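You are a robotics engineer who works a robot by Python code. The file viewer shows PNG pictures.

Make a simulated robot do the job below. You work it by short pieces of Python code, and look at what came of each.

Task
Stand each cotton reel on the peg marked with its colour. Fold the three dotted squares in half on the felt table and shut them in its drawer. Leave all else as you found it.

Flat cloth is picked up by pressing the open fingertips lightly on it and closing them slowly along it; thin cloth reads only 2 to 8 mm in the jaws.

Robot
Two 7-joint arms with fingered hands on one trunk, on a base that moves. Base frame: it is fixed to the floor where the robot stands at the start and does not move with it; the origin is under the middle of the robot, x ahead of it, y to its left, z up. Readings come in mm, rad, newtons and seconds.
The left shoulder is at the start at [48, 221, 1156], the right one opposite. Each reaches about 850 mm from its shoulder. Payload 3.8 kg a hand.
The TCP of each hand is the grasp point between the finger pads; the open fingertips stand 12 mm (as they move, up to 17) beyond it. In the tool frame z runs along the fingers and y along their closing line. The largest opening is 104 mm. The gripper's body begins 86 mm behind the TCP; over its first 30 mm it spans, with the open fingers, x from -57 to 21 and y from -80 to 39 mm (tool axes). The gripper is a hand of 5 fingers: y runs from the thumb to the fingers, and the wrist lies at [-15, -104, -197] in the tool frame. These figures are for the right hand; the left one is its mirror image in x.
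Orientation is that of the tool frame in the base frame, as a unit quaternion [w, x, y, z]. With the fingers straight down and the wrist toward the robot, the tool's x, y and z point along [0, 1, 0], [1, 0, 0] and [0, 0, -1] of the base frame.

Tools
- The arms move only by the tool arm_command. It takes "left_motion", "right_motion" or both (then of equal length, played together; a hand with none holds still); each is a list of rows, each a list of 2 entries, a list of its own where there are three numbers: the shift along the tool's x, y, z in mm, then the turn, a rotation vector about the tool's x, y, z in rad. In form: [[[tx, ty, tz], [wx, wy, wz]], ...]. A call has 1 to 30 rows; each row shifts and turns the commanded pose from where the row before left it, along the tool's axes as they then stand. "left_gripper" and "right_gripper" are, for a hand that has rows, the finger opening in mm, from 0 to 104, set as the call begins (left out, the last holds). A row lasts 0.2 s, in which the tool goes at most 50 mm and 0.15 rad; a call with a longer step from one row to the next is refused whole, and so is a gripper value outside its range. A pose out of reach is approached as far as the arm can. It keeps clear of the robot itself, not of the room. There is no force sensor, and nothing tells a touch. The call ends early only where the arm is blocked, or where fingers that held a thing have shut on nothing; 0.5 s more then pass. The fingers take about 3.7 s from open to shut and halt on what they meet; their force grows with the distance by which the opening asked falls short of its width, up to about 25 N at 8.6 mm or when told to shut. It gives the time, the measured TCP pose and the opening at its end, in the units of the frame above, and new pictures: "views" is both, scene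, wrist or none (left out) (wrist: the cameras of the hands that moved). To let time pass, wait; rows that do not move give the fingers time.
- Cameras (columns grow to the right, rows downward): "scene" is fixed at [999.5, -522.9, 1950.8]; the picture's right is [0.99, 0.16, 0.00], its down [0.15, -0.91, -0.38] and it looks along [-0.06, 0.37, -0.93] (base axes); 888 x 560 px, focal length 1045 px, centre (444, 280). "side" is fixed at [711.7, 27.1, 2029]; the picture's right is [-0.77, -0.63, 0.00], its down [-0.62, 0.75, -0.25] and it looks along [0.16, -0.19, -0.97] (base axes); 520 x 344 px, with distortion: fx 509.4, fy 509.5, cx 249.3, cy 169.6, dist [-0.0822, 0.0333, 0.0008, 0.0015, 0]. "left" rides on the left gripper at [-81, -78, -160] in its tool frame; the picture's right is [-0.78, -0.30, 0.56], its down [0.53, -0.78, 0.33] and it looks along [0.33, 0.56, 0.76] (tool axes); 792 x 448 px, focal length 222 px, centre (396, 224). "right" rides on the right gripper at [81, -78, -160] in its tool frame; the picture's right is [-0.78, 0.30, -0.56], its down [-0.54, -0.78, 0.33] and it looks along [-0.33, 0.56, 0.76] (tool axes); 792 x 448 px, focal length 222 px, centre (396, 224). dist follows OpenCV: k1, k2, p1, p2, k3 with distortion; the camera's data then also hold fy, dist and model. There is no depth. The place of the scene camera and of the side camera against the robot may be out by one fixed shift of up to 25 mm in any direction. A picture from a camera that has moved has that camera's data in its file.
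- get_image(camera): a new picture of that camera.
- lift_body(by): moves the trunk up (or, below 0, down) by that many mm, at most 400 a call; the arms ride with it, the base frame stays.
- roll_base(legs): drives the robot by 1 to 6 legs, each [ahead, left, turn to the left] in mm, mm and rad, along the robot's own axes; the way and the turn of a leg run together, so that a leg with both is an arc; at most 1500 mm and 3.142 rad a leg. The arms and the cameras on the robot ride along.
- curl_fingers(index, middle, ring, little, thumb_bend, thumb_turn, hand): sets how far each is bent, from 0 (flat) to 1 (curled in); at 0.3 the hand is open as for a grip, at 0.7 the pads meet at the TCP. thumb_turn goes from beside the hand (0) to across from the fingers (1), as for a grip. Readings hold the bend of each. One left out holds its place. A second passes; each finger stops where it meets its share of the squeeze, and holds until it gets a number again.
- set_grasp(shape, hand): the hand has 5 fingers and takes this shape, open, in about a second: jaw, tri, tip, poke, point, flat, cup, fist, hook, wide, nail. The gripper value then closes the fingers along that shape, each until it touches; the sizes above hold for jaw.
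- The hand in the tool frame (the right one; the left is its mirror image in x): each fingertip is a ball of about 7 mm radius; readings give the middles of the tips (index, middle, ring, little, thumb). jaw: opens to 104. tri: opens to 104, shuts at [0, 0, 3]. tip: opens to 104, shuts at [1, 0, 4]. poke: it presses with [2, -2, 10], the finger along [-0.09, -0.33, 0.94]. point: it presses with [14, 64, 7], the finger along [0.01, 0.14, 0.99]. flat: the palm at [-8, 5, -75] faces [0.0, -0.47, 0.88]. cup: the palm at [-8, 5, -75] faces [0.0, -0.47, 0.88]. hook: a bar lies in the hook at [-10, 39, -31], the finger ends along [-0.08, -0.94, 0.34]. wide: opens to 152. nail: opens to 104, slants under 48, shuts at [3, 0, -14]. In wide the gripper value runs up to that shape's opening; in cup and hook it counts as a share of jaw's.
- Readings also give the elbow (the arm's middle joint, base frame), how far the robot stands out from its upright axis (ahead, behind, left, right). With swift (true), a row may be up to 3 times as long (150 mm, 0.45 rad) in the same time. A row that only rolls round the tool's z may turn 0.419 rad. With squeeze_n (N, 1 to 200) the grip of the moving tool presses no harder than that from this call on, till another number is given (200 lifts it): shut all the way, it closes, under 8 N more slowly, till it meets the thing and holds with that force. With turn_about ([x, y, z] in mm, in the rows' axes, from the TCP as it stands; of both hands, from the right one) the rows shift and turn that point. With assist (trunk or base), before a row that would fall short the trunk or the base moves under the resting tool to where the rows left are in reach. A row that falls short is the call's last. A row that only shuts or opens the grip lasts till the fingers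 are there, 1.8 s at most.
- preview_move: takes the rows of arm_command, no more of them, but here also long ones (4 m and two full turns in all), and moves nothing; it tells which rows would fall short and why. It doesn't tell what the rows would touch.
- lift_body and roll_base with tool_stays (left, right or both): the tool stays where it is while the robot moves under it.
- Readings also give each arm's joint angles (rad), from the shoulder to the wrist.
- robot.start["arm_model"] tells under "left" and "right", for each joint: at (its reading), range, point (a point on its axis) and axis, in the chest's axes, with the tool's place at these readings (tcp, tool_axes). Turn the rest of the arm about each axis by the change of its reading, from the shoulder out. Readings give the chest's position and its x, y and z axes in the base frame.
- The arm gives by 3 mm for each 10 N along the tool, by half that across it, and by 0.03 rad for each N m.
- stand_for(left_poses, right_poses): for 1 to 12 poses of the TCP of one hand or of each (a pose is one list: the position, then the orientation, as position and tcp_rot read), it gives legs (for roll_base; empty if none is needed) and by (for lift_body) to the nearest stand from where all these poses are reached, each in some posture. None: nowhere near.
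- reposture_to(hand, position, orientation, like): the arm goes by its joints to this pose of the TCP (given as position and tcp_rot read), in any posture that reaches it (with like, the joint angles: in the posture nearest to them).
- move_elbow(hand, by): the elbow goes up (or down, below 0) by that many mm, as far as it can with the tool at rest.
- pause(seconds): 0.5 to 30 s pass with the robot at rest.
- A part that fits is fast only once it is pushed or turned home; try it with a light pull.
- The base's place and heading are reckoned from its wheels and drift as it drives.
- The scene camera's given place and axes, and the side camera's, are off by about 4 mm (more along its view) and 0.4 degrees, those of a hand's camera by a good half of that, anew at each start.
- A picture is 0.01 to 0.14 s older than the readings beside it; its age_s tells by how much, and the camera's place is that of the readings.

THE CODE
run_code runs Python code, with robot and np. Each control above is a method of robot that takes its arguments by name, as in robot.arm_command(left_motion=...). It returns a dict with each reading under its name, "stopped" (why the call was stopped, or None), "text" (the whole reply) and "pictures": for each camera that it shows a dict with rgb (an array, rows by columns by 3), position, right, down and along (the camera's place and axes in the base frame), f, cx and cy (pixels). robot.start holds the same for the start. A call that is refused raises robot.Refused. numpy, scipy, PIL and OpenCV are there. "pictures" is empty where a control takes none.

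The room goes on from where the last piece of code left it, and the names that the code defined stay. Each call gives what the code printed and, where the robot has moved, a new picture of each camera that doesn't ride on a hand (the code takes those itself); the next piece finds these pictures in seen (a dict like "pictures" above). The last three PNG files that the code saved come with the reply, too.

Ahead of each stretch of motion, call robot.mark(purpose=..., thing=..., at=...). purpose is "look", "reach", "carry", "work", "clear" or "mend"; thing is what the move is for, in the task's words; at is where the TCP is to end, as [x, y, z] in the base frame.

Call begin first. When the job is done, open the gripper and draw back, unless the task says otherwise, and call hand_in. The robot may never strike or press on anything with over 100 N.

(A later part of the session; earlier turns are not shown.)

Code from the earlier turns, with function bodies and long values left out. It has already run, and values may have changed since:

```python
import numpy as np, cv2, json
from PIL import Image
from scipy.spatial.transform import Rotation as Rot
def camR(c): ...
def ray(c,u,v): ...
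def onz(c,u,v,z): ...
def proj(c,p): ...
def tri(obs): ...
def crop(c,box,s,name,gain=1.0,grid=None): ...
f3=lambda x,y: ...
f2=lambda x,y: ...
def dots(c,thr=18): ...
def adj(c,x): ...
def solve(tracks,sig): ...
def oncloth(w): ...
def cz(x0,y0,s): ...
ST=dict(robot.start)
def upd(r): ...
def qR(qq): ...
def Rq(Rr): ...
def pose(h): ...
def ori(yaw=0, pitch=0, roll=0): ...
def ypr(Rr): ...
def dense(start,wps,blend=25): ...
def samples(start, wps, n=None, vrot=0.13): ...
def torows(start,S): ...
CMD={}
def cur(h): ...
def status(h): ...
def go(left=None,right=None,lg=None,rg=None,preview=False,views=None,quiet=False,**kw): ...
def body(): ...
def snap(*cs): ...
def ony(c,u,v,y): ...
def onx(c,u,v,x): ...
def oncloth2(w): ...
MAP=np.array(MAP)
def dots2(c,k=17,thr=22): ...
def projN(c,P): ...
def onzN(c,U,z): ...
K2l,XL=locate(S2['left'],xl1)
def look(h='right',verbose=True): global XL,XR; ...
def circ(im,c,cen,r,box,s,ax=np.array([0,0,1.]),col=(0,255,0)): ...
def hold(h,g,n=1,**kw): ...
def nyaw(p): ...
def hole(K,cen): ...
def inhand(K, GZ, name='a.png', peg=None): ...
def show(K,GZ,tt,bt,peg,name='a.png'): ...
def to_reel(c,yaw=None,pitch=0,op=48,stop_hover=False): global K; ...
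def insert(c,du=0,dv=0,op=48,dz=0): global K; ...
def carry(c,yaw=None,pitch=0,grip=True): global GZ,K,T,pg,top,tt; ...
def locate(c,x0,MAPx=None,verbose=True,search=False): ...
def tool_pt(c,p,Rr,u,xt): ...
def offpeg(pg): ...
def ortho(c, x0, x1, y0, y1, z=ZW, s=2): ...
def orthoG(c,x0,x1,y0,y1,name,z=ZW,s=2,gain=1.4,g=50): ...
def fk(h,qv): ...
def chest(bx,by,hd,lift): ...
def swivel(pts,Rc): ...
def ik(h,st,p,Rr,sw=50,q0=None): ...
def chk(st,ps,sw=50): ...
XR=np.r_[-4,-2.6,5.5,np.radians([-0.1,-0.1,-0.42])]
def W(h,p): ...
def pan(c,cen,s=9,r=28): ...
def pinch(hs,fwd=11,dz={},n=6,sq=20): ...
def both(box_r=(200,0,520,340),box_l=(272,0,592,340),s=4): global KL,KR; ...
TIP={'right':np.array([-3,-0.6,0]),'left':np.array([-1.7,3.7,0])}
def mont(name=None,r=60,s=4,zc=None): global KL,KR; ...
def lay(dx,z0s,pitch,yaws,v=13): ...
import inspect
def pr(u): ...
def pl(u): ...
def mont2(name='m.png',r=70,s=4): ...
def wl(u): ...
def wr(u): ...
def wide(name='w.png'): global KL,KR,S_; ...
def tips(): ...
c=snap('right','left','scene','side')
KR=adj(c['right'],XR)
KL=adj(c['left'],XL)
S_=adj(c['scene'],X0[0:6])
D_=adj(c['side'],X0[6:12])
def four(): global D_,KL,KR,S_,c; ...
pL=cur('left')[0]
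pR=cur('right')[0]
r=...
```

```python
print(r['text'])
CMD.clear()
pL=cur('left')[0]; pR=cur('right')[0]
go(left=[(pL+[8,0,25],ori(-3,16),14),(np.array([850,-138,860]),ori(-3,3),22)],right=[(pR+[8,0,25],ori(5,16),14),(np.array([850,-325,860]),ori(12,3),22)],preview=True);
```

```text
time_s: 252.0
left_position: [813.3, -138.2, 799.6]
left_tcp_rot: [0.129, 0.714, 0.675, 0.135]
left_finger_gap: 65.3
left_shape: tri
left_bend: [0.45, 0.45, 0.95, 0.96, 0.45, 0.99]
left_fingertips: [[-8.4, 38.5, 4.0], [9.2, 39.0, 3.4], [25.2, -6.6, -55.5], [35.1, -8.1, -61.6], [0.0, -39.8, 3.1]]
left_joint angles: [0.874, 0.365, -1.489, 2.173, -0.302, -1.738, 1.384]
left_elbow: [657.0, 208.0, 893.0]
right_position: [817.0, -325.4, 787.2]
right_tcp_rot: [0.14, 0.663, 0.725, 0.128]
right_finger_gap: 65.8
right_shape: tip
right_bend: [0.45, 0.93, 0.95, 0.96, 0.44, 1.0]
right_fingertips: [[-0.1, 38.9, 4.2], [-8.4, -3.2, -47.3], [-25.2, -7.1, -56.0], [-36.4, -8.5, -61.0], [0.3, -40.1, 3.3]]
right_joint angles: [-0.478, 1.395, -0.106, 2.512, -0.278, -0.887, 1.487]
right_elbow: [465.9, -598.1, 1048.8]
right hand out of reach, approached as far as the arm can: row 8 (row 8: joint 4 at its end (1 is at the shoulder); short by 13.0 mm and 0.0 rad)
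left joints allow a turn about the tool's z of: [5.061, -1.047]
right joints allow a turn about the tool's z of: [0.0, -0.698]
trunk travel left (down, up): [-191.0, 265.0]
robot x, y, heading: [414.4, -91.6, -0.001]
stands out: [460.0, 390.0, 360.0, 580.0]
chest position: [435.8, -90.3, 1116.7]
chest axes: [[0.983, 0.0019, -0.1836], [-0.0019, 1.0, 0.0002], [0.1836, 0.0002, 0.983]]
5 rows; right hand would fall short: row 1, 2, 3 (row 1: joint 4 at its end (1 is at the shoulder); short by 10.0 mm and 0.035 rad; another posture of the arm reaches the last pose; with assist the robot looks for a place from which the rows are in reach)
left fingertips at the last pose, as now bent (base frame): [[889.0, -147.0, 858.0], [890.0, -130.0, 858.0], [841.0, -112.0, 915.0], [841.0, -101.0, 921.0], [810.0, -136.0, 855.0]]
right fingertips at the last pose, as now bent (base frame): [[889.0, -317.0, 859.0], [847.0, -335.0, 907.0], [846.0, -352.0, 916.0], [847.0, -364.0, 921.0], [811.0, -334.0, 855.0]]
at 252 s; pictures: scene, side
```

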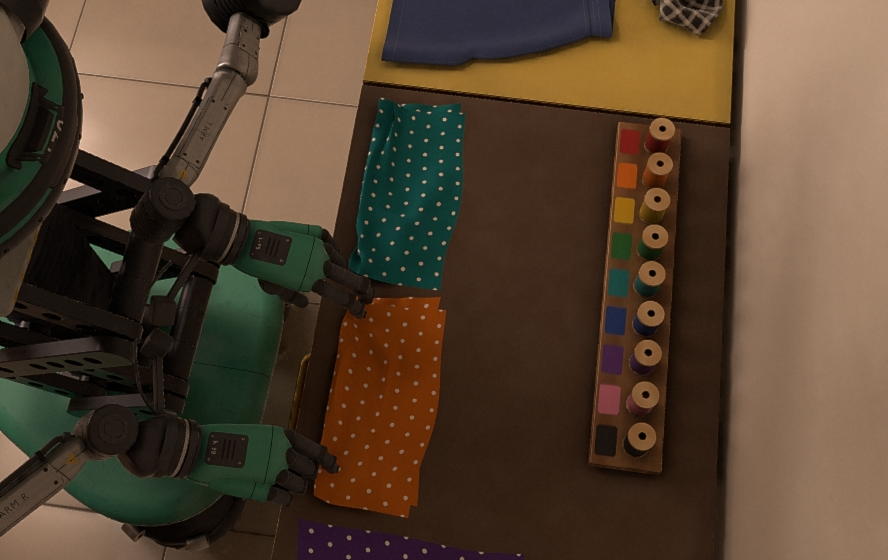

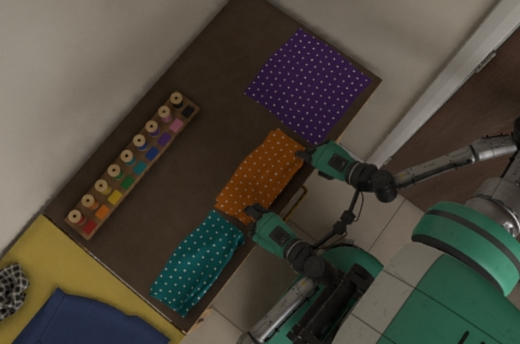

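```python
src=inspect.getsource(go).replace("if r['stopped']:\n            print('STOPPED',r['stopped'])","if r['stopped'] or 'out of reach' in r['text']:\n            print('STOPPED',r['stopped'],[l for l in r['text'].split('\\n') if 'out of reach' in l])")
exec(src)
L=[(np.array([830,-138,806]),ori(-3,12),12),(np.array([880,-115,825]),ori(0,3),28),(np.array([940,-75,835]),ori(4,0),28)]
R_=[(np.array([832,-325,794]),ori(6,11),12),(np.array([900,-300,818]),ori(11,2),28),(np.array([1012,-242,835]),ori(18,0),34)]
r=go(left=L,right=R_,preview=True)
if 'fall short' not in r['text']:
    robot.mark(purpose='reach',thing='purple dotted square',at=[960,-584,771])
    r=go(left=L,right=R_); body()
```

```text
8 rows; every row is in reach
left fingertips at the last pose, as now bent (base frame): [[979.0, -79.0, 831.0], [978.0, -62.0, 831.0], [931.0, -50.0, 890.0], [929.0, -39.0, 897.0], [900.0, -77.0, 832.0]]
right fingertips at the last pose, as now bent (base frame): [[1050.0, -230.0, 833.0], [1012.0, -252.0, 883.0], [1013.0, -268.0, 892.0], [1016.0, -280.0, 897.0], [974.0, -254.0, 833.0]]
left: [939.9 -74.2 835.1] ypr [ 4.2 -0.  -0.2] gap 65.0 elbow [692.9 214.  933.1] q [1.019, 0.372, -1.021, 1.868, 0.337, -1.676, 1.108] err [-0.1  0.8  0.1]
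right: [1013.2 -242.3  836.2] ypr [17.9  0.2  0.3] gap 65.8 elbow [ 657.  -468.1  939.9] q [0.909, 0.628, -0.672, 1.723, 0.714, -1.3, 0.354] err [ 1.2 -0.3  1.2]
{'time_s': 254.7, 'robot x, y, heading': [414.5, -91.6, -0.001], 'stands out': [660.0, 390.0, 370.0, 460.0], 'chest position': [435.9, -90.2, 1116.8], 'chest axes': [[0.983, 0.0019, -0.1835], [-0.0019, 1.0, 0.0001], [0.1835, 0.0002, 0.983]], 'trunk travel left (down, up)': [-191.0, 265.0]}
at 255 s; pictures: scene, side
```

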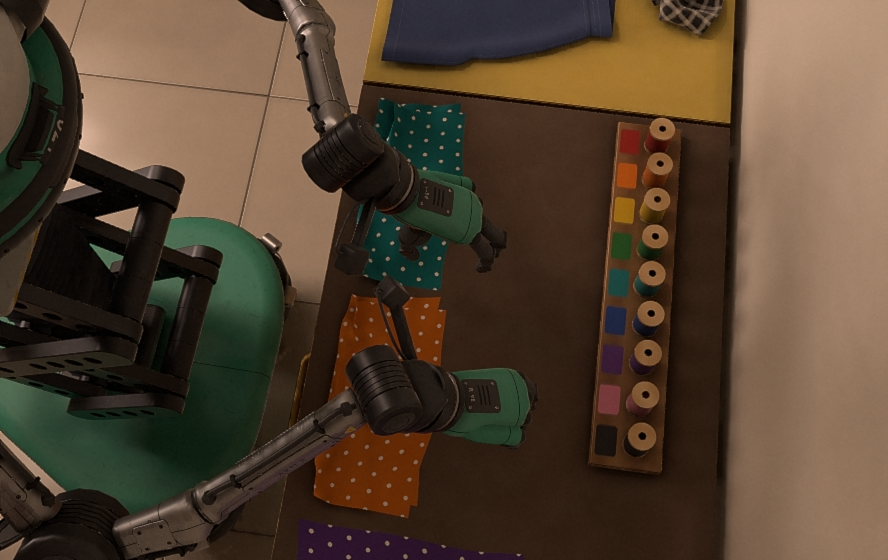

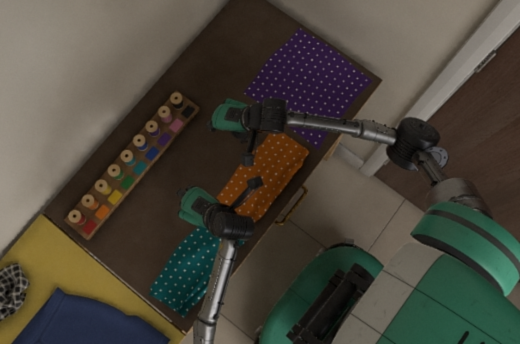

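```python
print([j['range'] for j in robot.start['arm_model']['left']['joints']] if 'joints' in robot.start['arm_model']['left'] else robot.start['arm_model']['left'])
P=[('pinch','left',(952,-408,771),-20),('pinch','right',(960,-584,771),-6),('hang','left',(1005,-408,900),-20),('hang','right',(1005,-584,900),-6),('lay','left',(850,-408,779),(-20,18)),('lay','right',(850,-584,779),(-6,18))]
for st in[(450,-120,-25,-40),(450,-90,-30,-40),(430,-130,-22,-40)]:
    chk(st,P,50)
```

```text
{'at': [0.80721, 0.22096, -0.56043, 1.68337, 0.20647, -1.59244, 0.56776], 'range': [[-1.15192, 2.96706], [-0.40143, 2.56563], [-2.56563, 2.56563], [0.03491, 2.51327], [-2.86234, 2.86234], [-2.00713, 2.00713], [-3.00197, 3.00197]], 'point': [[39.7, 152.2, 0.2], [39.7, 221.2, 0.2], [101.5, 240.4, -58.9], [265.4, 269.8, -181.0], [349.9, 217.9, -135.7], [480.6, 97.4, -1.0], [519.0, 97.3, -40.3]], 'axis': [[0.0, -1.0, 0.0001], [0.6913, 0.0001, 0.7226], [-0.705, -0.219, 0.6745], [-0.2334, -0.8265, -0.5123], [-0.5862, 0.5399, -0.604], [-0.3875, -0.8416, -0.3762], [-0.6986, 0.0018, 0.7155]], 'slides': [False, False, False, False, False, False, False], 'tcp': [609.3, 82.1, -183.3], 'tool_axes': [[0.0032, 1.0, 0.0007], [0.9919, -0.0033, 0.1274], [0.1274, 0.0002, -0.9919]]}
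stand (450, -120, -25, -40)
  pinch   l err 0 d 505 sw 50 elbow [821. -33. 933.] q [1.07, 0.14, -1.13, 1.45, 0.25, -1.47, 1.15]
  pinch   r err 0 d 520 sw 50 elbow [ 528. -559.  939.] q [0.94, 0.58, -0.67, 1.36, 0.78, -1.08, 0.09]
  hang    l err 0 d 515 sw 50 elbow [850. -53. 991.] q [1.29, 0.11, -0.97, 1.39, 0.4, -1.61, 0.98]
  hang    r err 0 d 540 sw 50 elbow [ 585. -564. 1004.] q [1.27, 0.51, -0.74, 1.23, 0.88, -1.27, 0.1]
  lay     l err 0 d 441 sw 50 elbow [796. -24. 903.] q [0.96, 0.14, -1.39, 1.76, -0.17, -1.66, 1.44]
  lay     r err 0 d 400 sw 50 elbow [ 364. -543.  897.] q [0.22, 0.77, -0.17, 1.94, 0.72, -0.79, 0.07]
stand (450, -90, -30, -40)
  pinch   l err 0 d 511 sw 50 elbow [831. -32. 935.] q [1.08, 0.16, -1.1, 1.41, 0.24, -1.48, 1.18]
  pinch   r err 0 d 553 sw 50 elbow [ 532. -523.  955.] q [1.07, 0.47, -0.76, 1.15, 0.86, -1.03, -0.03]
  hang    l err 0 d 519 sw 50 elbow [859. -50. 994.] q [1.29, 0.14, -0.95, 1.36, 0.39, -1.62, 1.0]
  hang    r err 0 d 573 sw 50 elbow [ 585. -523. 1026.] q [1.38, 0.37, -0.81, 0.99, 0.94, -1.2, -0.03]
  lay     l err 0 d 453 sw 50 elbow [805. -27. 905.] q [0.97, 0.14, -1.36, 1.71, -0.17, -1.68, 1.46]
  lay     r err 0 d 434 sw 50 elbow [ 368. -519.  901.] q [0.42, 0.75, -0.33, 1.79, 0.82, -0.78, -0.04]
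stand (430, -130, -22, -40)
  pinch   l err 0 d 518 sw 50 elbow [795. -36. 938.] q [1.09, 0.1, -1.13, 1.37, 0.27, -1.42, 1.09]
  pinch   r err 0 d 521 sw 50 elbow [ 527. -567.  940.] q [0.93, 0.59, -0.66, 1.35, 0.77, -1.08, 0.12]
  hang    l err 0 d 531 sw 50 elbow [824. -56. 999.] q [1.32, 0.07, -0.98, 1.29, 0.42, -1.55, 0.92]
  hang    r err 0 d 543 sw 50 elbow [ 584. -570. 1006.] q [1.27, 0.53, -0.73, 1.22, 0.87, -1.26, 0.12]
  lay     l err 0 d 447 sw 50 elbow [771. -18. 904.] q [0.96, 0.13, -1.38, 1.74, -0.16, -1.6, 1.4]
  lay     r err 0 d 399 sw 50 elbow [ 363. -556.  897.] q [0.2, 0.77, -0.15, 1.94, 0.67, -0.79, 0.12]
at 255 s; pictures: none, as the robot has not moved
```

```python
robot.mark(purpose='reach',thing='purple dotted square',at=[903,-512,836])
r=upd(robot.roll_base(legs=[[31,0,-0.489]])); CMD.clear(); print(r['stopped']); body()
for h in('left','right'): print(status(h))
print(MAP.shape if hasattr(MAP,'shape') else type(MAP), XR, XL)
four()
Image.fromarray(np.vstack([orthoG(KL,780,1100,-660,-60,None,s=2,g=20),orthoG(KR,780,1100,-660,-60,None,s=2,g=20)])).save('m.png')
```

```text
None
{'time_s': 256.6, 'robot x, y, heading': [442.3, -97.0, -0.474], 'stands out': [660.0, 360.0, 370.0, 460.0], 'chest position': [462.6, -106.8, 1116.9], 'chest axes': [[0.8736, -0.4508, -0.1831], [0.4585, 0.8887, -0.0004], [0.1629, -0.0836, 0.9831]], 'trunk travel left (down, up)': [-191.0, 265.0]}
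left: [ 917.6 -324.8  835.4] ypr [-23.3  -0.   -0.3] gap 65.0 elbow [831.9  44.  933. ] q [1.019, 0.372, -1.021, 1.868, 0.337, -1.676, 1.108]
right: [ 905.3 -507.8  836.6] ypr [-9.4  0.2  0.3] gap 65.8 elbow [ 485.1 -543.9  940.1] q [0.909, 0.628, -0.67, 1.723, 0.714, -1.299, 0.354]
(352, 3) [-3.9 -2.   4.8 -0.  -0.  -0. ] [ 1.3  3.2 -3.  -0.  -0.  -0. ]
at 257 s; pictures: scene, side, m.png
```

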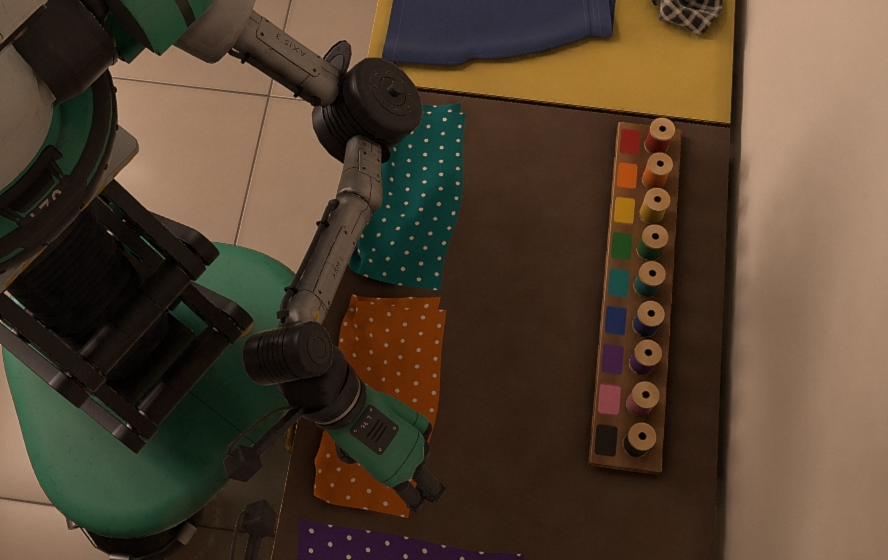

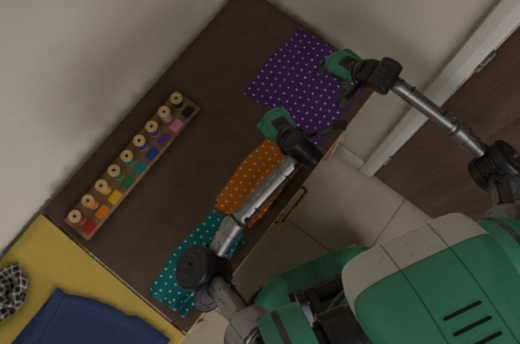

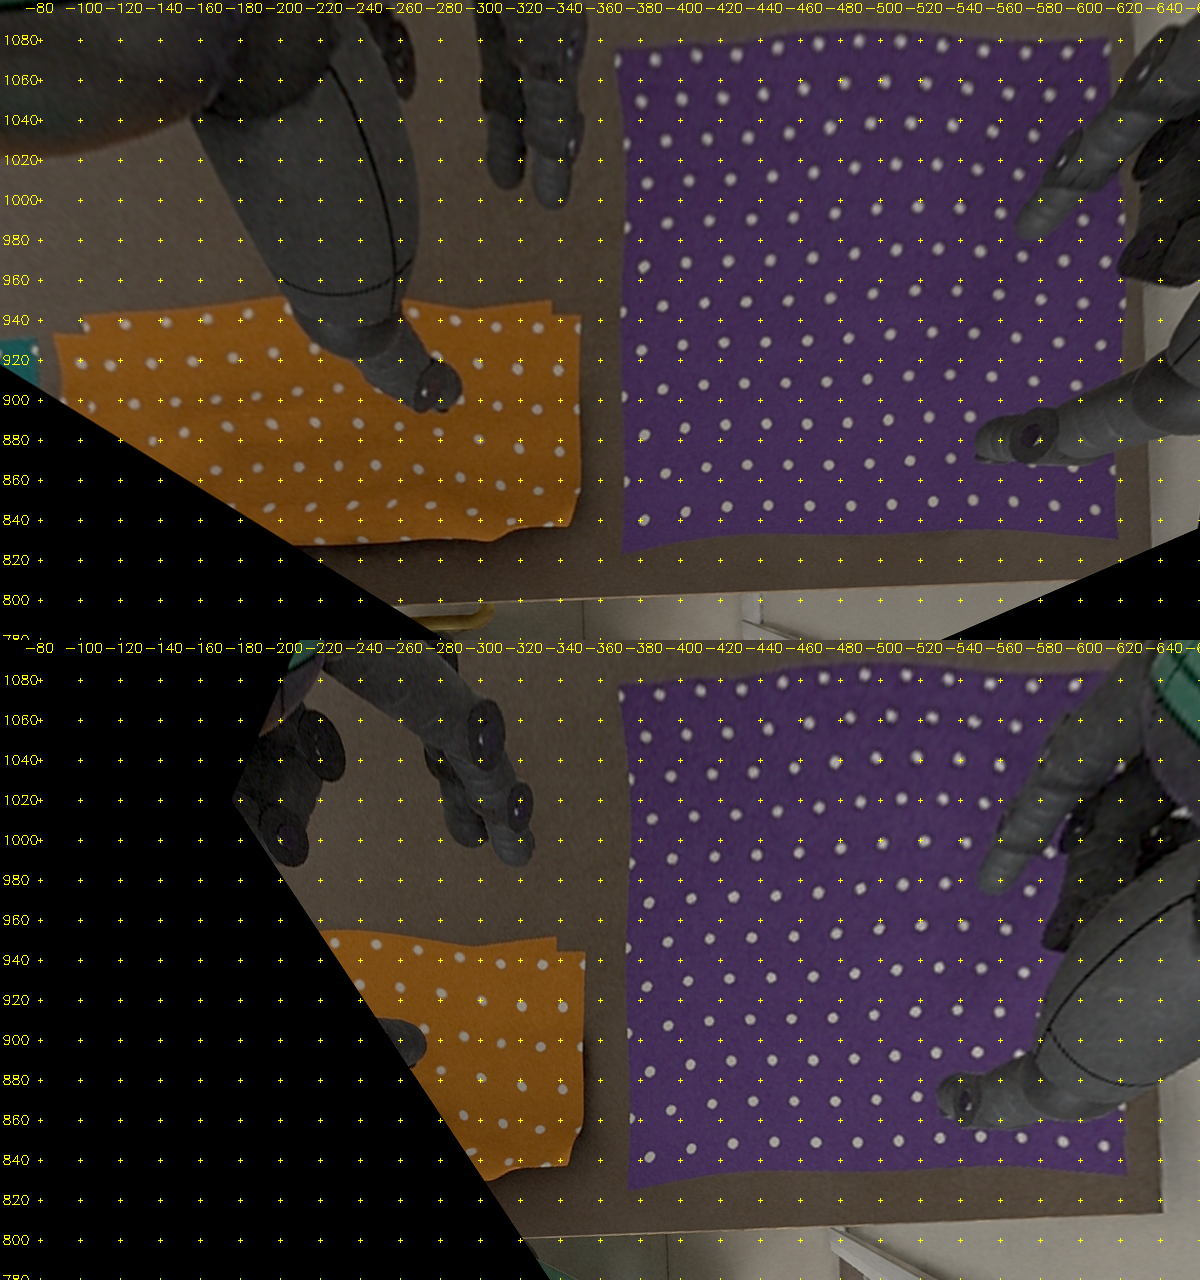

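```python
MP=MAP[MAP[:,1]<-370]; print(len(MP))
def offof(c_,x,h):
    K=adj(c_,x); p,Rr=pose(h); dR=Rot.from_rotvec(x[3:]); return K['position']+dR.apply(p-c_['position'])-p
XR0,XL0=XR.copy(),XL.copy(); TIP0={h:np.array(TIP[h],float) for h in TIP}
for h in('left','right'):
    x0=(XL0 if h=='left' else XR0).copy(); o0=offof(c[h],x0,h); x0[:2]+=[-5,-6]
    K,x=locate(c[h],x0,MP,search=True); o1=offof(c[h],x,h); print(h,'old',o0,'new',o1,'TIP',TIP0[h])
    if h=='left': XL=x
    else: XR=x
KL=adj(c['left'],XL); KR=adj(c['right'],XR)
Image.fromarray(np.vstack([crop(KL,(0,0,792,448),1.6,None,1.4),crop(KR,(0,0,792,448),1.6,None,1.4)])).save('w.png')
for y in(-395,-410,-425,-575,-590,-605):
    m=MP[np.abs(MP[:,1]-y)<11]; print(y,np.sort(m[:,0]).round(0))
```

```text
114
loc n 108 rms px 0.31 shift [-1.5 -2.9 -2.6] rot deg [-0.33, -0.15, -0.71]
left old [ 2.1  2.8 -2.6] new [-0.6 -5.2 -2.6] TIP [-1.7  3.7  0. ]
loc n 97 rms px 0.24 shift [-8.6 -6.4  4.9] rot deg [-0.27, 0.11, -1.12]
right old [-4.3 -3.1  5.2] new [-10.7  -8.4   5.2] TIP [-3.  -0.6  0. ]
-395 [ 837.  860.  879.  902.  922.  944.  964.  985. 1005. 1026.]
-410 [ 841.  860.  863.  883.  902.  904.  924.  944.  945.  965.  985. 1006. 1026.]
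-425 [ 843.  863.  884.  904.  925.  945.  966.  986. 1007. 1027.]
-575 [ 844.  864.  866.  885.  907.  927.  948.  967.  989. 1008. 1030.]
-590 [ 842.  864.  883.  904.  923.  945.  967.  986. 1006. 1008. 1028.]
-605 [ 842.  861.  883.  902.  923.  944.  965.  985. 1006. 1027.]
at 257 s; pictures: w.png
```

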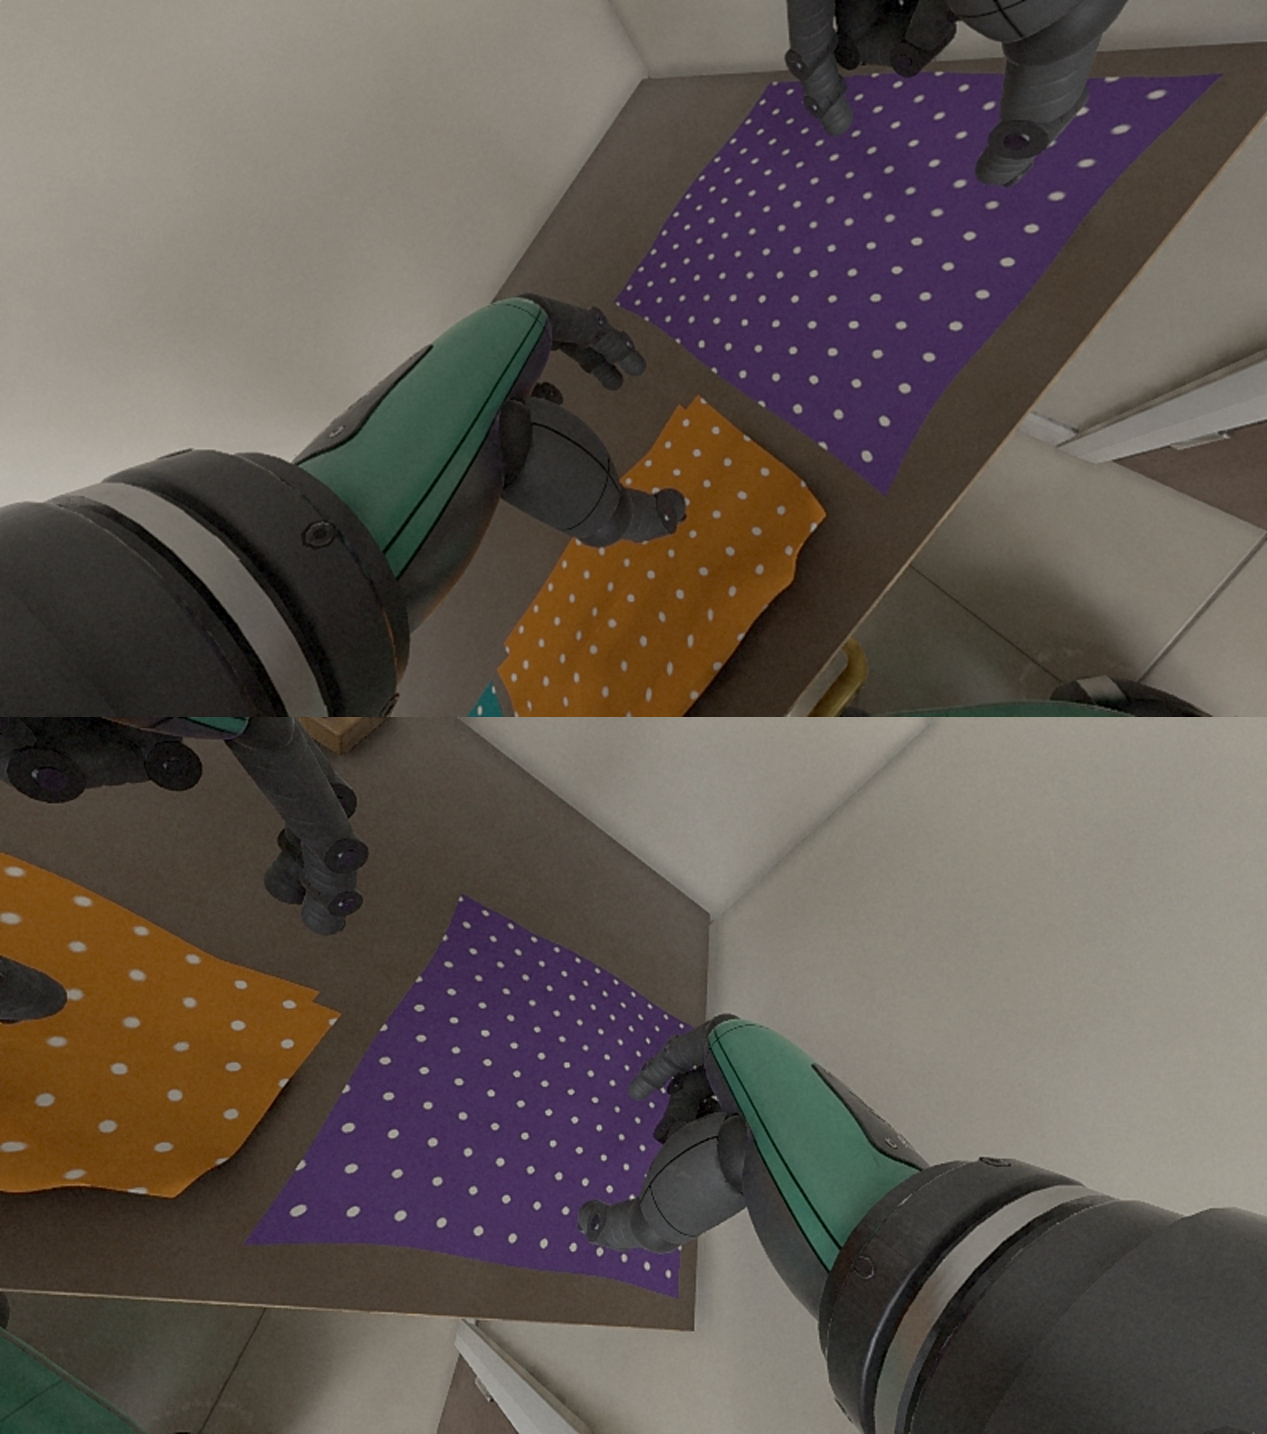

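```python
TIP={'left':np.array([-4.4,-4.3,0]),'right':np.array([-9.4,-5.9,0])}
tl=np.array([955,-410,0])-TIP['left']; tr=np.array([954,-582,0])-TIP['right']
RL=ori(-15,0.7,-5); RR=ori(-7,0,0)
L=[(tl+[-8,14,805],RL,26),(tl+[0,0,780],None,14)]; R_=[(tr+[-8,14,805],RR,26),(tr+[0,0,781],None,14)]
r=go(left=L,right=R_,preview=True)
if 'fall short' not in r['text']:
    robot.mark(purpose='reach',thing='purple dotted square',at=[963,-576,771])
    r=go(left=L+[(tl+[0,0,770],None,3.5)],right=R_+[(tr+[0,0,771],None,3.5)]); tips(); body()
    wide()
```

```text
6 rows; every row is in reach
left fingertips at the last pose, as now bent (base frame): [[995.0, -424.0, 777.0], [999.0, -408.0, 776.0], [960.0, -375.0, 833.0], [962.0, -364.0, 839.0], [921.0, -396.0, 776.0]]
right fingertips at the last pose, as now bent (base frame): [[1001.0, -581.0, 777.0], [959.0, -584.0, 828.0], [953.0, -600.0, 837.0], [950.0, -612.0, 842.0], [923.0, -571.0, 778.0]]
left: [ 959.6 -406.3  771.6] ypr [-14.8   0.8  -5.1] gap 64.8 elbow [809.  -24.9 928. ] q [1.037, 0.124, -1.049, 1.379, 0.197, -1.426, 1.222] err [ 0.2 -0.6  1.6]
right: [ 963.9 -576.3  772.7] ypr [-7.3  0.1 -0.1] gap 65.6 elbow [ 535.  -523.   947.1] q [1.025, 0.471, -0.696, 1.192, 0.778, -1.056, 0.03] err [ 0.5 -0.2  1.7]
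left [ 959.6 -406.3  771.6] 64.8 [[990.2, -428.9, 768.9], [995.2, -412.0, 768.0], [916.7, -400.7, 767.9]]
right [ 963.9 -576.3  772.7] 65.6 [[993.1, -587.2, 768.6], [950.2, -590.1, 820.0], [914.8, -576.8, 769.3]]
{'time_s': 258.7, 'robot x, y, heading': [442.4, -97.0, -0.474], 'stands out': [740.0, 360.0, 310.0, 420.0], 'chest position': [462.3, -107.0, 1117.0], 'chest axes': [[0.8738, -0.4507, -0.1827], [0.4584, 0.8888, -0.0001], [0.1624, -0.0837, 0.9832]], 'trunk travel left (down, up)': [-191.0, 265.0]}
at 259 s; pictures: scene, side, w.png
```

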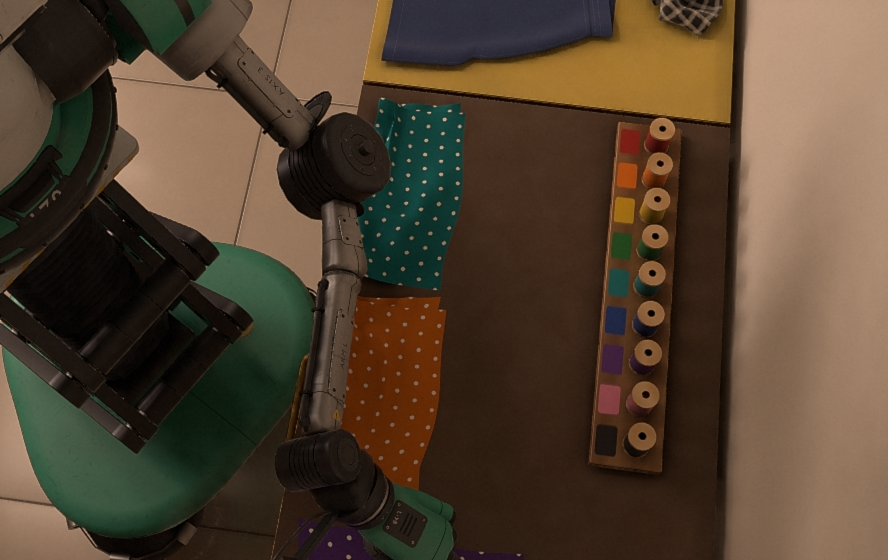

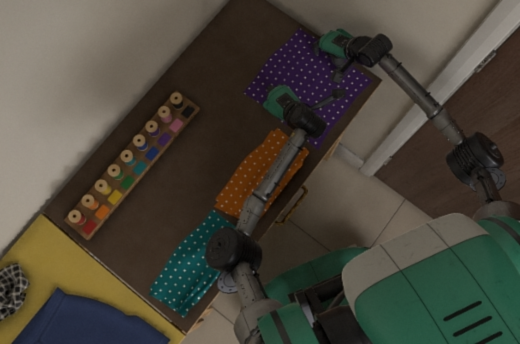

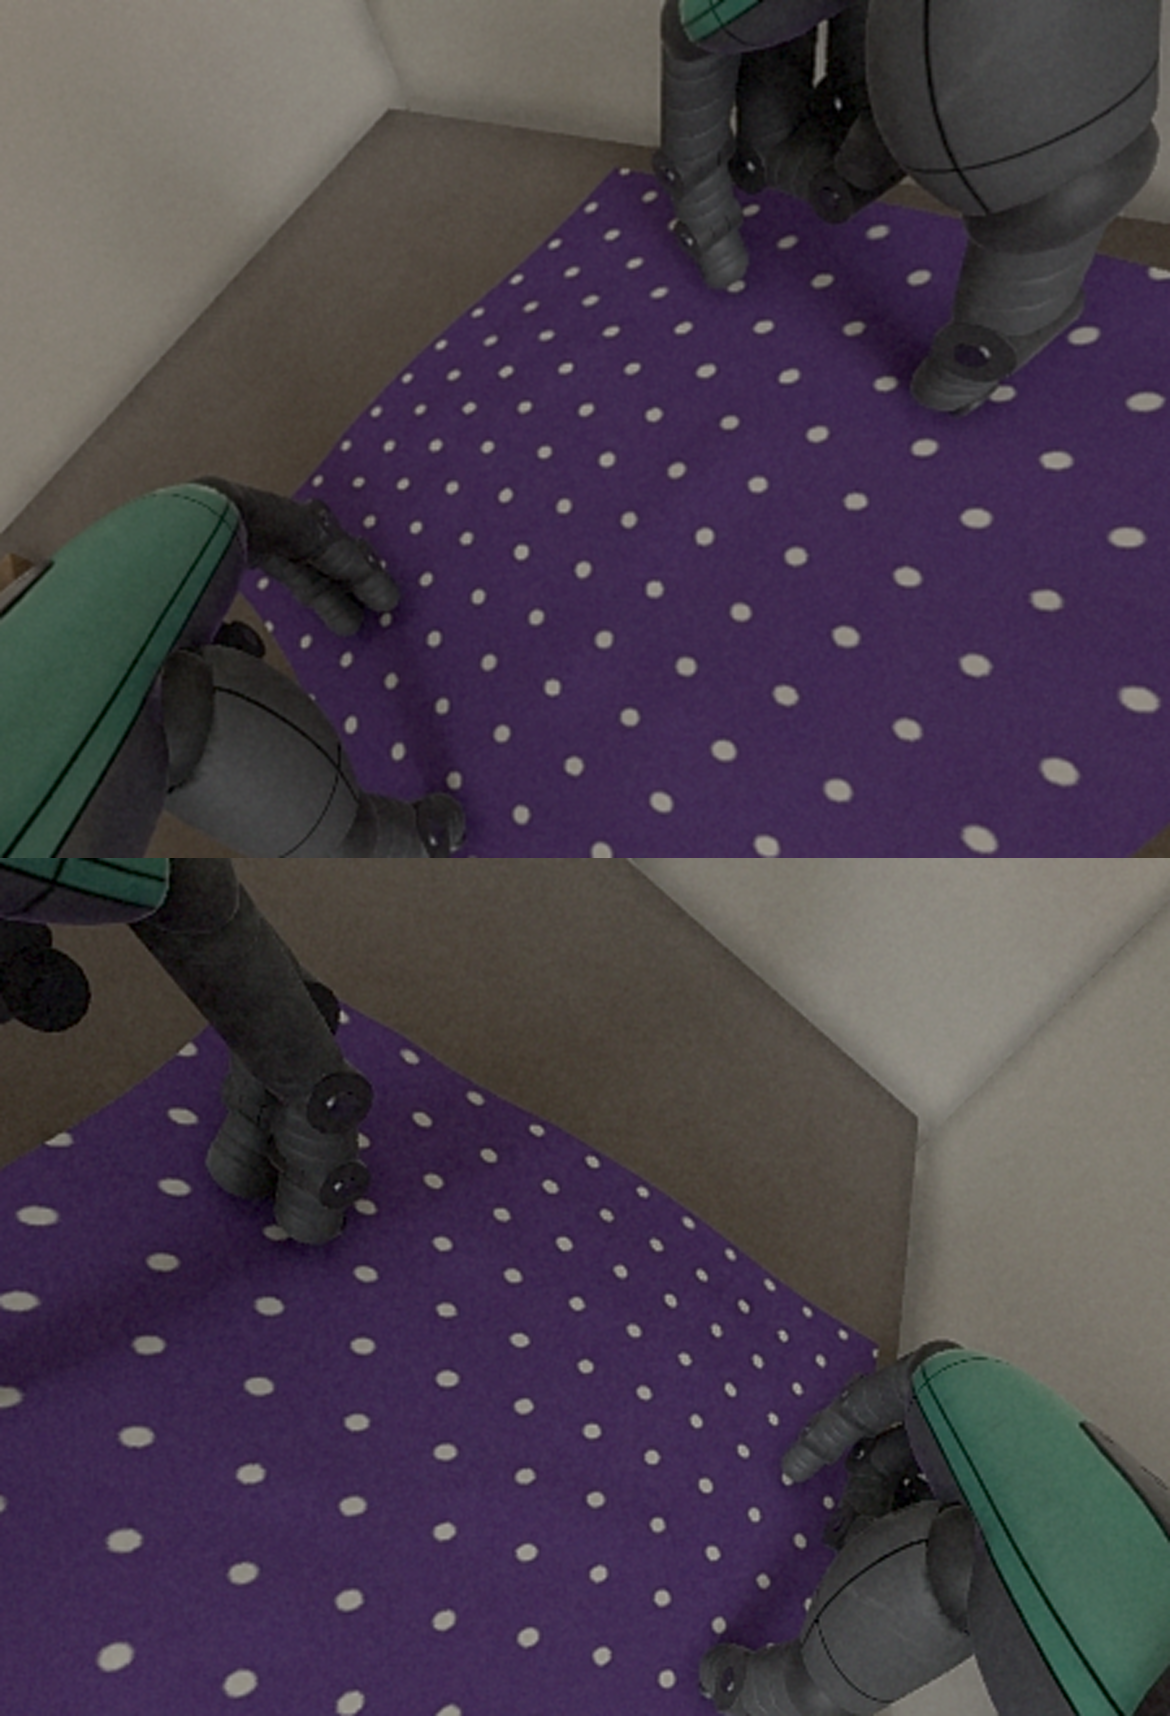

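```python
ZZ=[[[0,0,0],[0,0,0]]]
r=upd(robot.arm_command(left_motion=ZZ,right_motion=ZZ,left_gripper=28,right_gripper=28,squeeze_n=7))
tips(); wide(); mont2('m.png',r=60,s=4.5)
```

```text
left [ 959.8 -406.5  770.7] 22.2 [[967.6, -422.6, 768.5], [972.8, -406.9, 767.6], [939.8, -407.9, 768.7]]
right [ 963.6 -576.1  772.2] 25.9 [[968.5, -583.2, 769.3], [949.8, -590.1, 823.6], [934.7, -579.0, 770.3]]
at 261 s; pictures: scene, side, w.png, m.png
```

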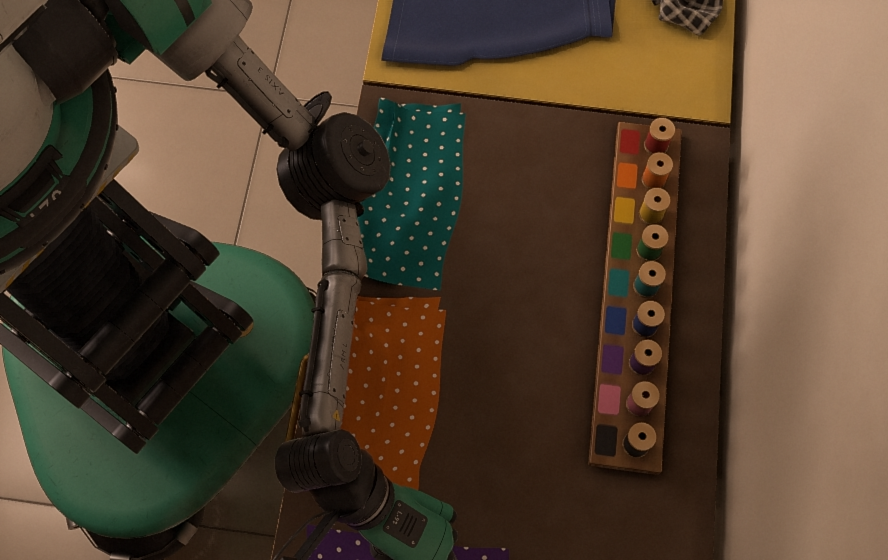

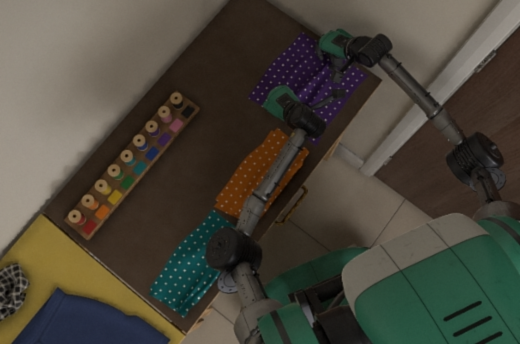

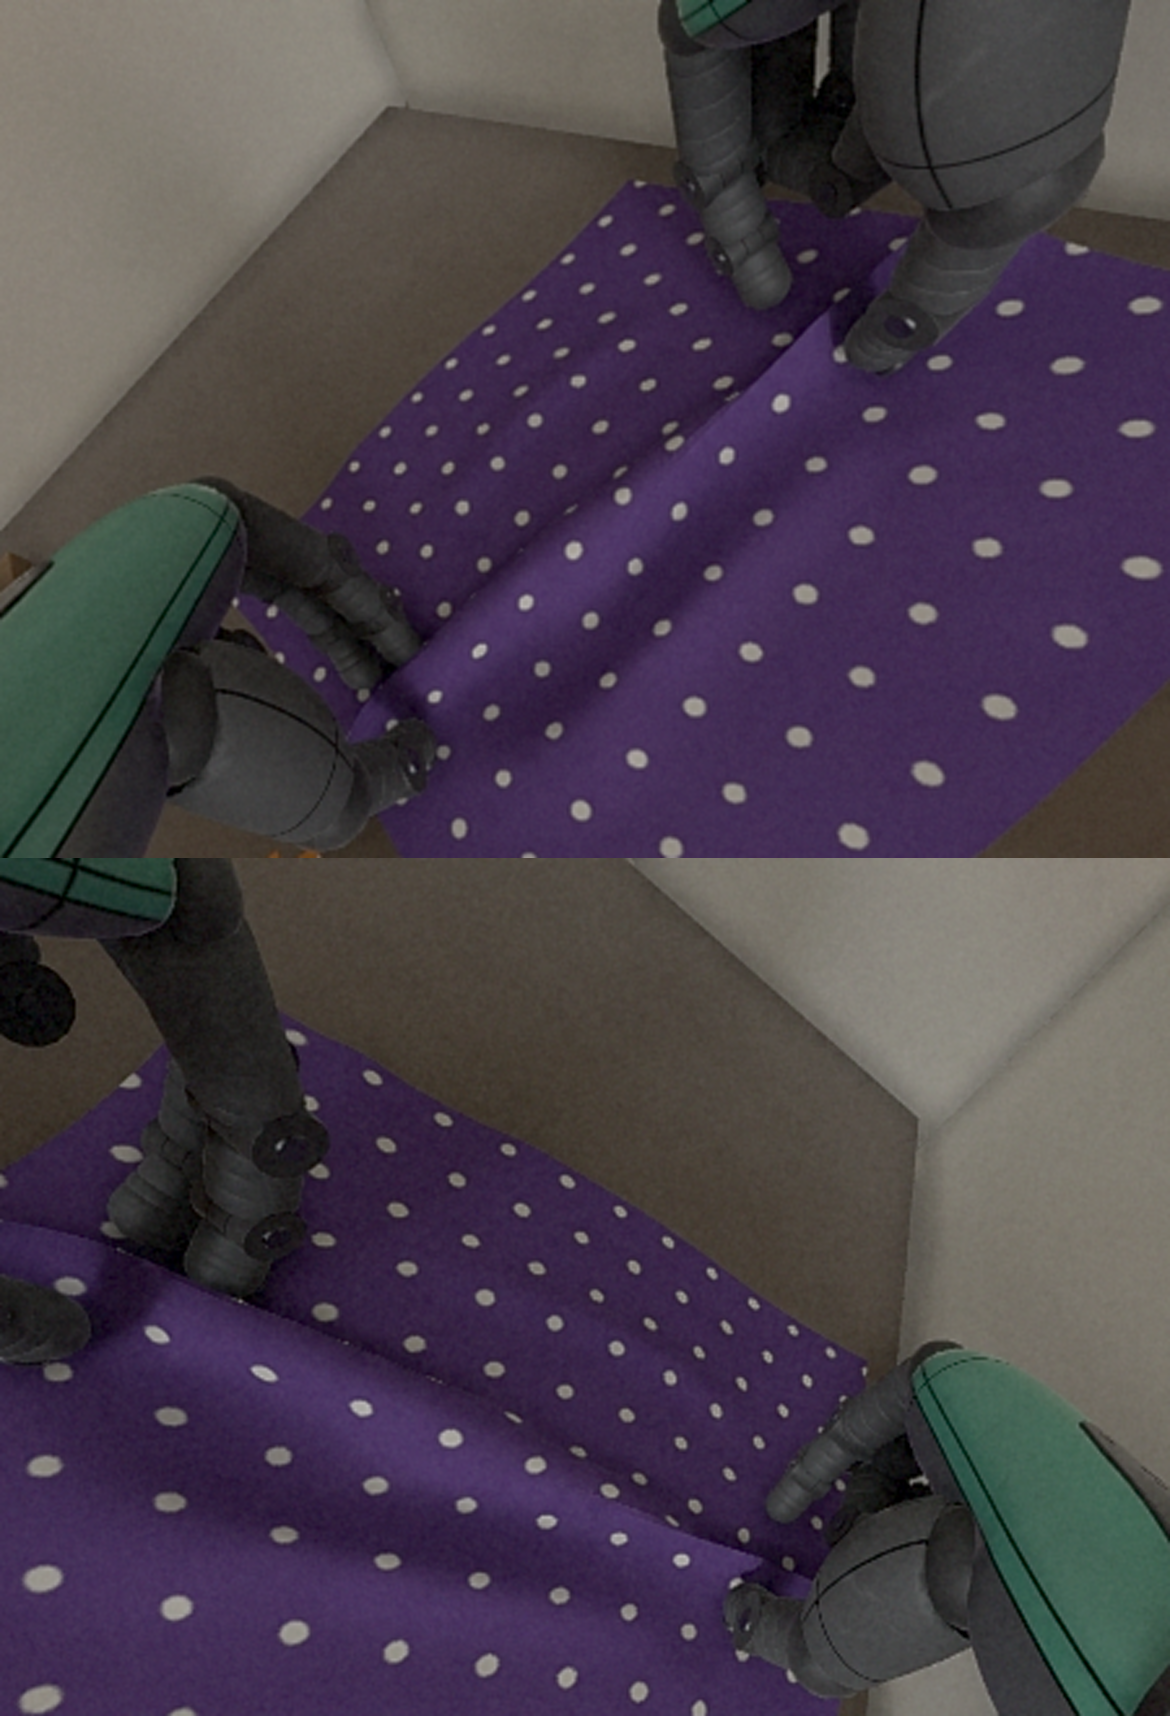

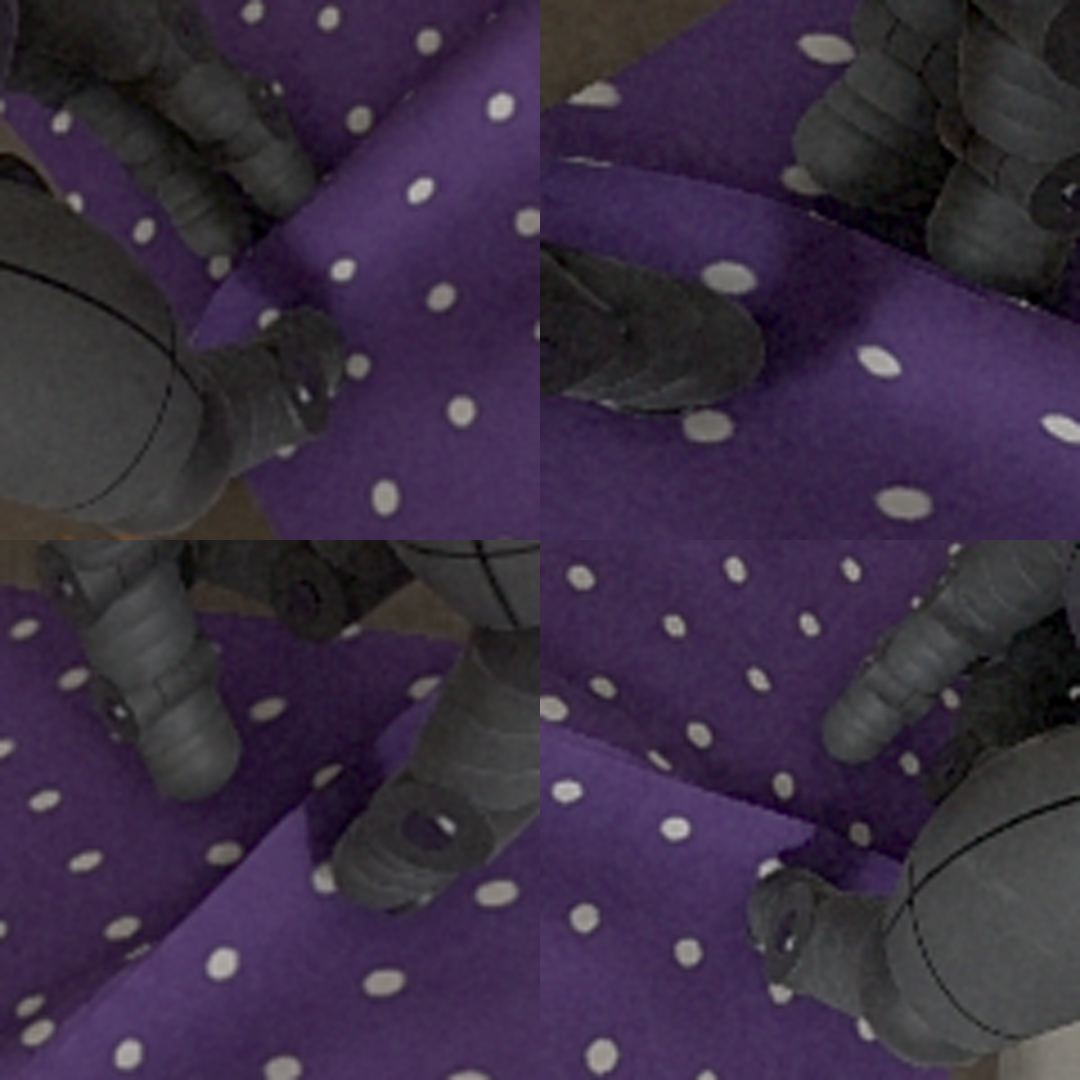

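```python
for n,a,b in [('R row8 at thumb',(840,354),(737,1583)),('R r8-1',(781,402),(681,1560)),('R r8-2',(726,455),(619,1538)),('r8-3',(679,511),(546,1521)),('r8-4',(635,566),(466,1505)),('r9',(874,413),(688,1632)),('far1',(782,339),(743,1535)),('far0',(840,294),(788,1563)),('far2',(722,383),(694,1505)),('r7 a',(674,442),(609,1490)),('r7 b',(622,495),(535,1464)),('r7 c',(573,550),(450,1438)),('r7 d',(526,602),(361,1408)),('r7 e',(479,650),(263,1373)),('r7 f',(435,696),(156,1334)),('Lfar',(444,609),(324,1311))]:
    print(n,tri([(KL,*wl(a)),(KR,*wr(b))]))
Image.fromarray(np.vstack([orthoG(KL,800,1100,-660,-360,None,s=3,g=20),orthoG(KR,800,1100,-660,-360,None,s=3,g=20)])).save('m.png')
```

```text
R row8 at thumb (array([ 943.7, -581.6,  758.9]), [0.4, 0.4])
R r8-1 (array([ 942.7, -557.6,  764.2]), [0.4, 0.4])
R r8-2 (array([ 942.7, -536.7,  762.6]), [0.4, 0.4])
r8-3 (array([ 939.9, -515. ,  762.3]), [0.5, 0.5])
r8-4 (array([ 936.7, -494.2,  761.4]), [0.5, 0.5])
r9 (array([ 923.1, -567.9,  760.4]), [0.2, 0.2])
far1 (array([ 960.6, -579.5,  759.2]), [0.4, 0.4])
far0 (array([ 957.5, -599.5,  759.8]), [0.2, 0.2])
far2 (array([ 963.9, -558.4,  759.1]), [0.5, 0.5])
r7 a (array([ 950.4, -525.8,  776.7]), [0.5, 0.5])
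r7 b (array([ 949.4, -504.7,  776.4]), [0.5, 0.5])
r7 c (array([ 947.8, -483.6,  774.8]), [0.5, 0.5])
r7 d (array([ 947.9, -463. ,  770.9]), [0.6, 0.6])
r7 e (array([ 947.9, -442.1,  768.3]), [0.6, 0.6])
r7 f (array([ 948.2, -421.3,  765.3]), [0.8, 0.8])
Lfar (array([ 972.3, -442. ,  761.5]), [0.7, 0.7])
at 261 s; pictures: m.png
```

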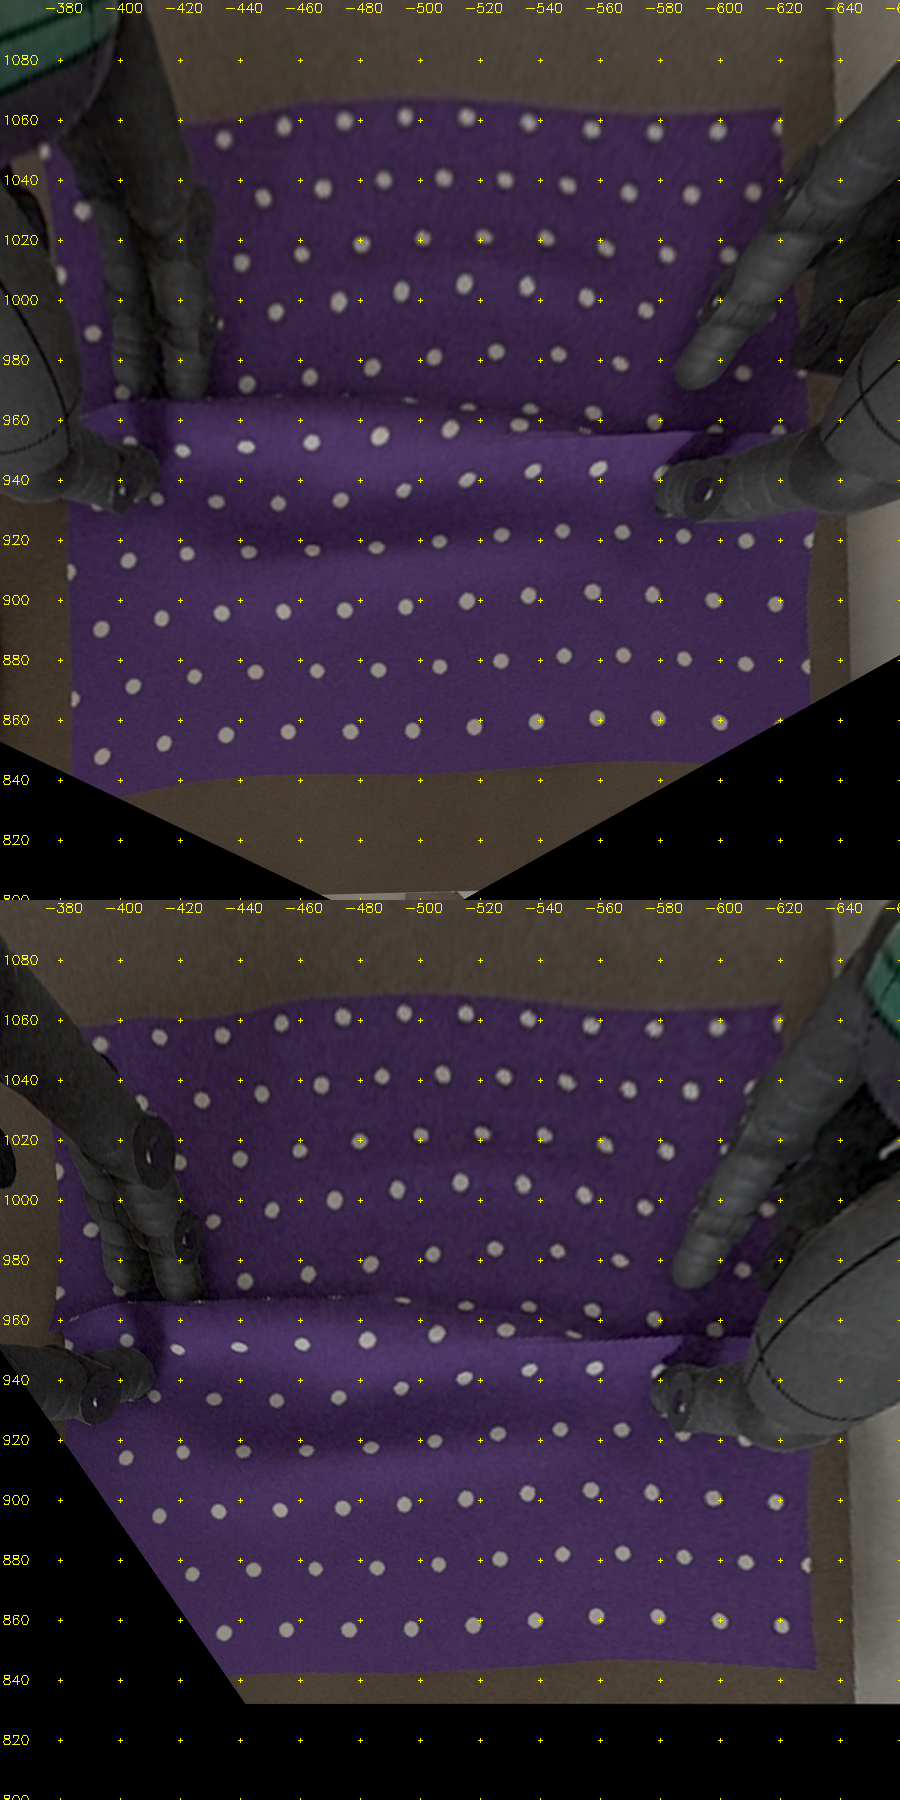

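```python
r=go(left=[(cur('left')[0]+[3,-0.8,0],None,0.8)],right=[(cur('right')[0]+[-6,0.7,0],None,1.5)],lg=0,rg=0,quiet=True,squeeze_n=9)
tips(); mont2('m0.png',r=60,s=4.5)
robot.mark(purpose='work',thing='purple dotted square',at=[1010,-576,900])
r=go(left=[(cur('left')[0]+[2,0,26],None,6)],right=[(cur('right')[0]+[5,0,26],None,6)],quiet=True)
tips(); wide()
```

```text
left [ 962.4 -406.7  771.2] 10.6 [[963.7, -421.1, 768.9], [968.7, -404.7, 769.1], [951.5, -411.3, 771.4]]
right [ 958.9 -575.2  773.4] 0.0 [[954.6, -580.7, 769.3], [944.6, -589.9, 821.7], [940.9, -578.9, 771.2]]
left [ 965.1 -407.3  796.3] 4.5 [[965.0, -421.9, 794.6], [968.8, -404.6, 792.3], [954.1, -411.2, 795.4]]
right [ 962.4 -574.9  798.6] 0.0 [[958.0, -577.9, 793.6], [948.7, -589.4, 856.1], [943.9, -578.5, 795.2]]
at 265 s; pictures: scene, side, m0.png, w.png
```

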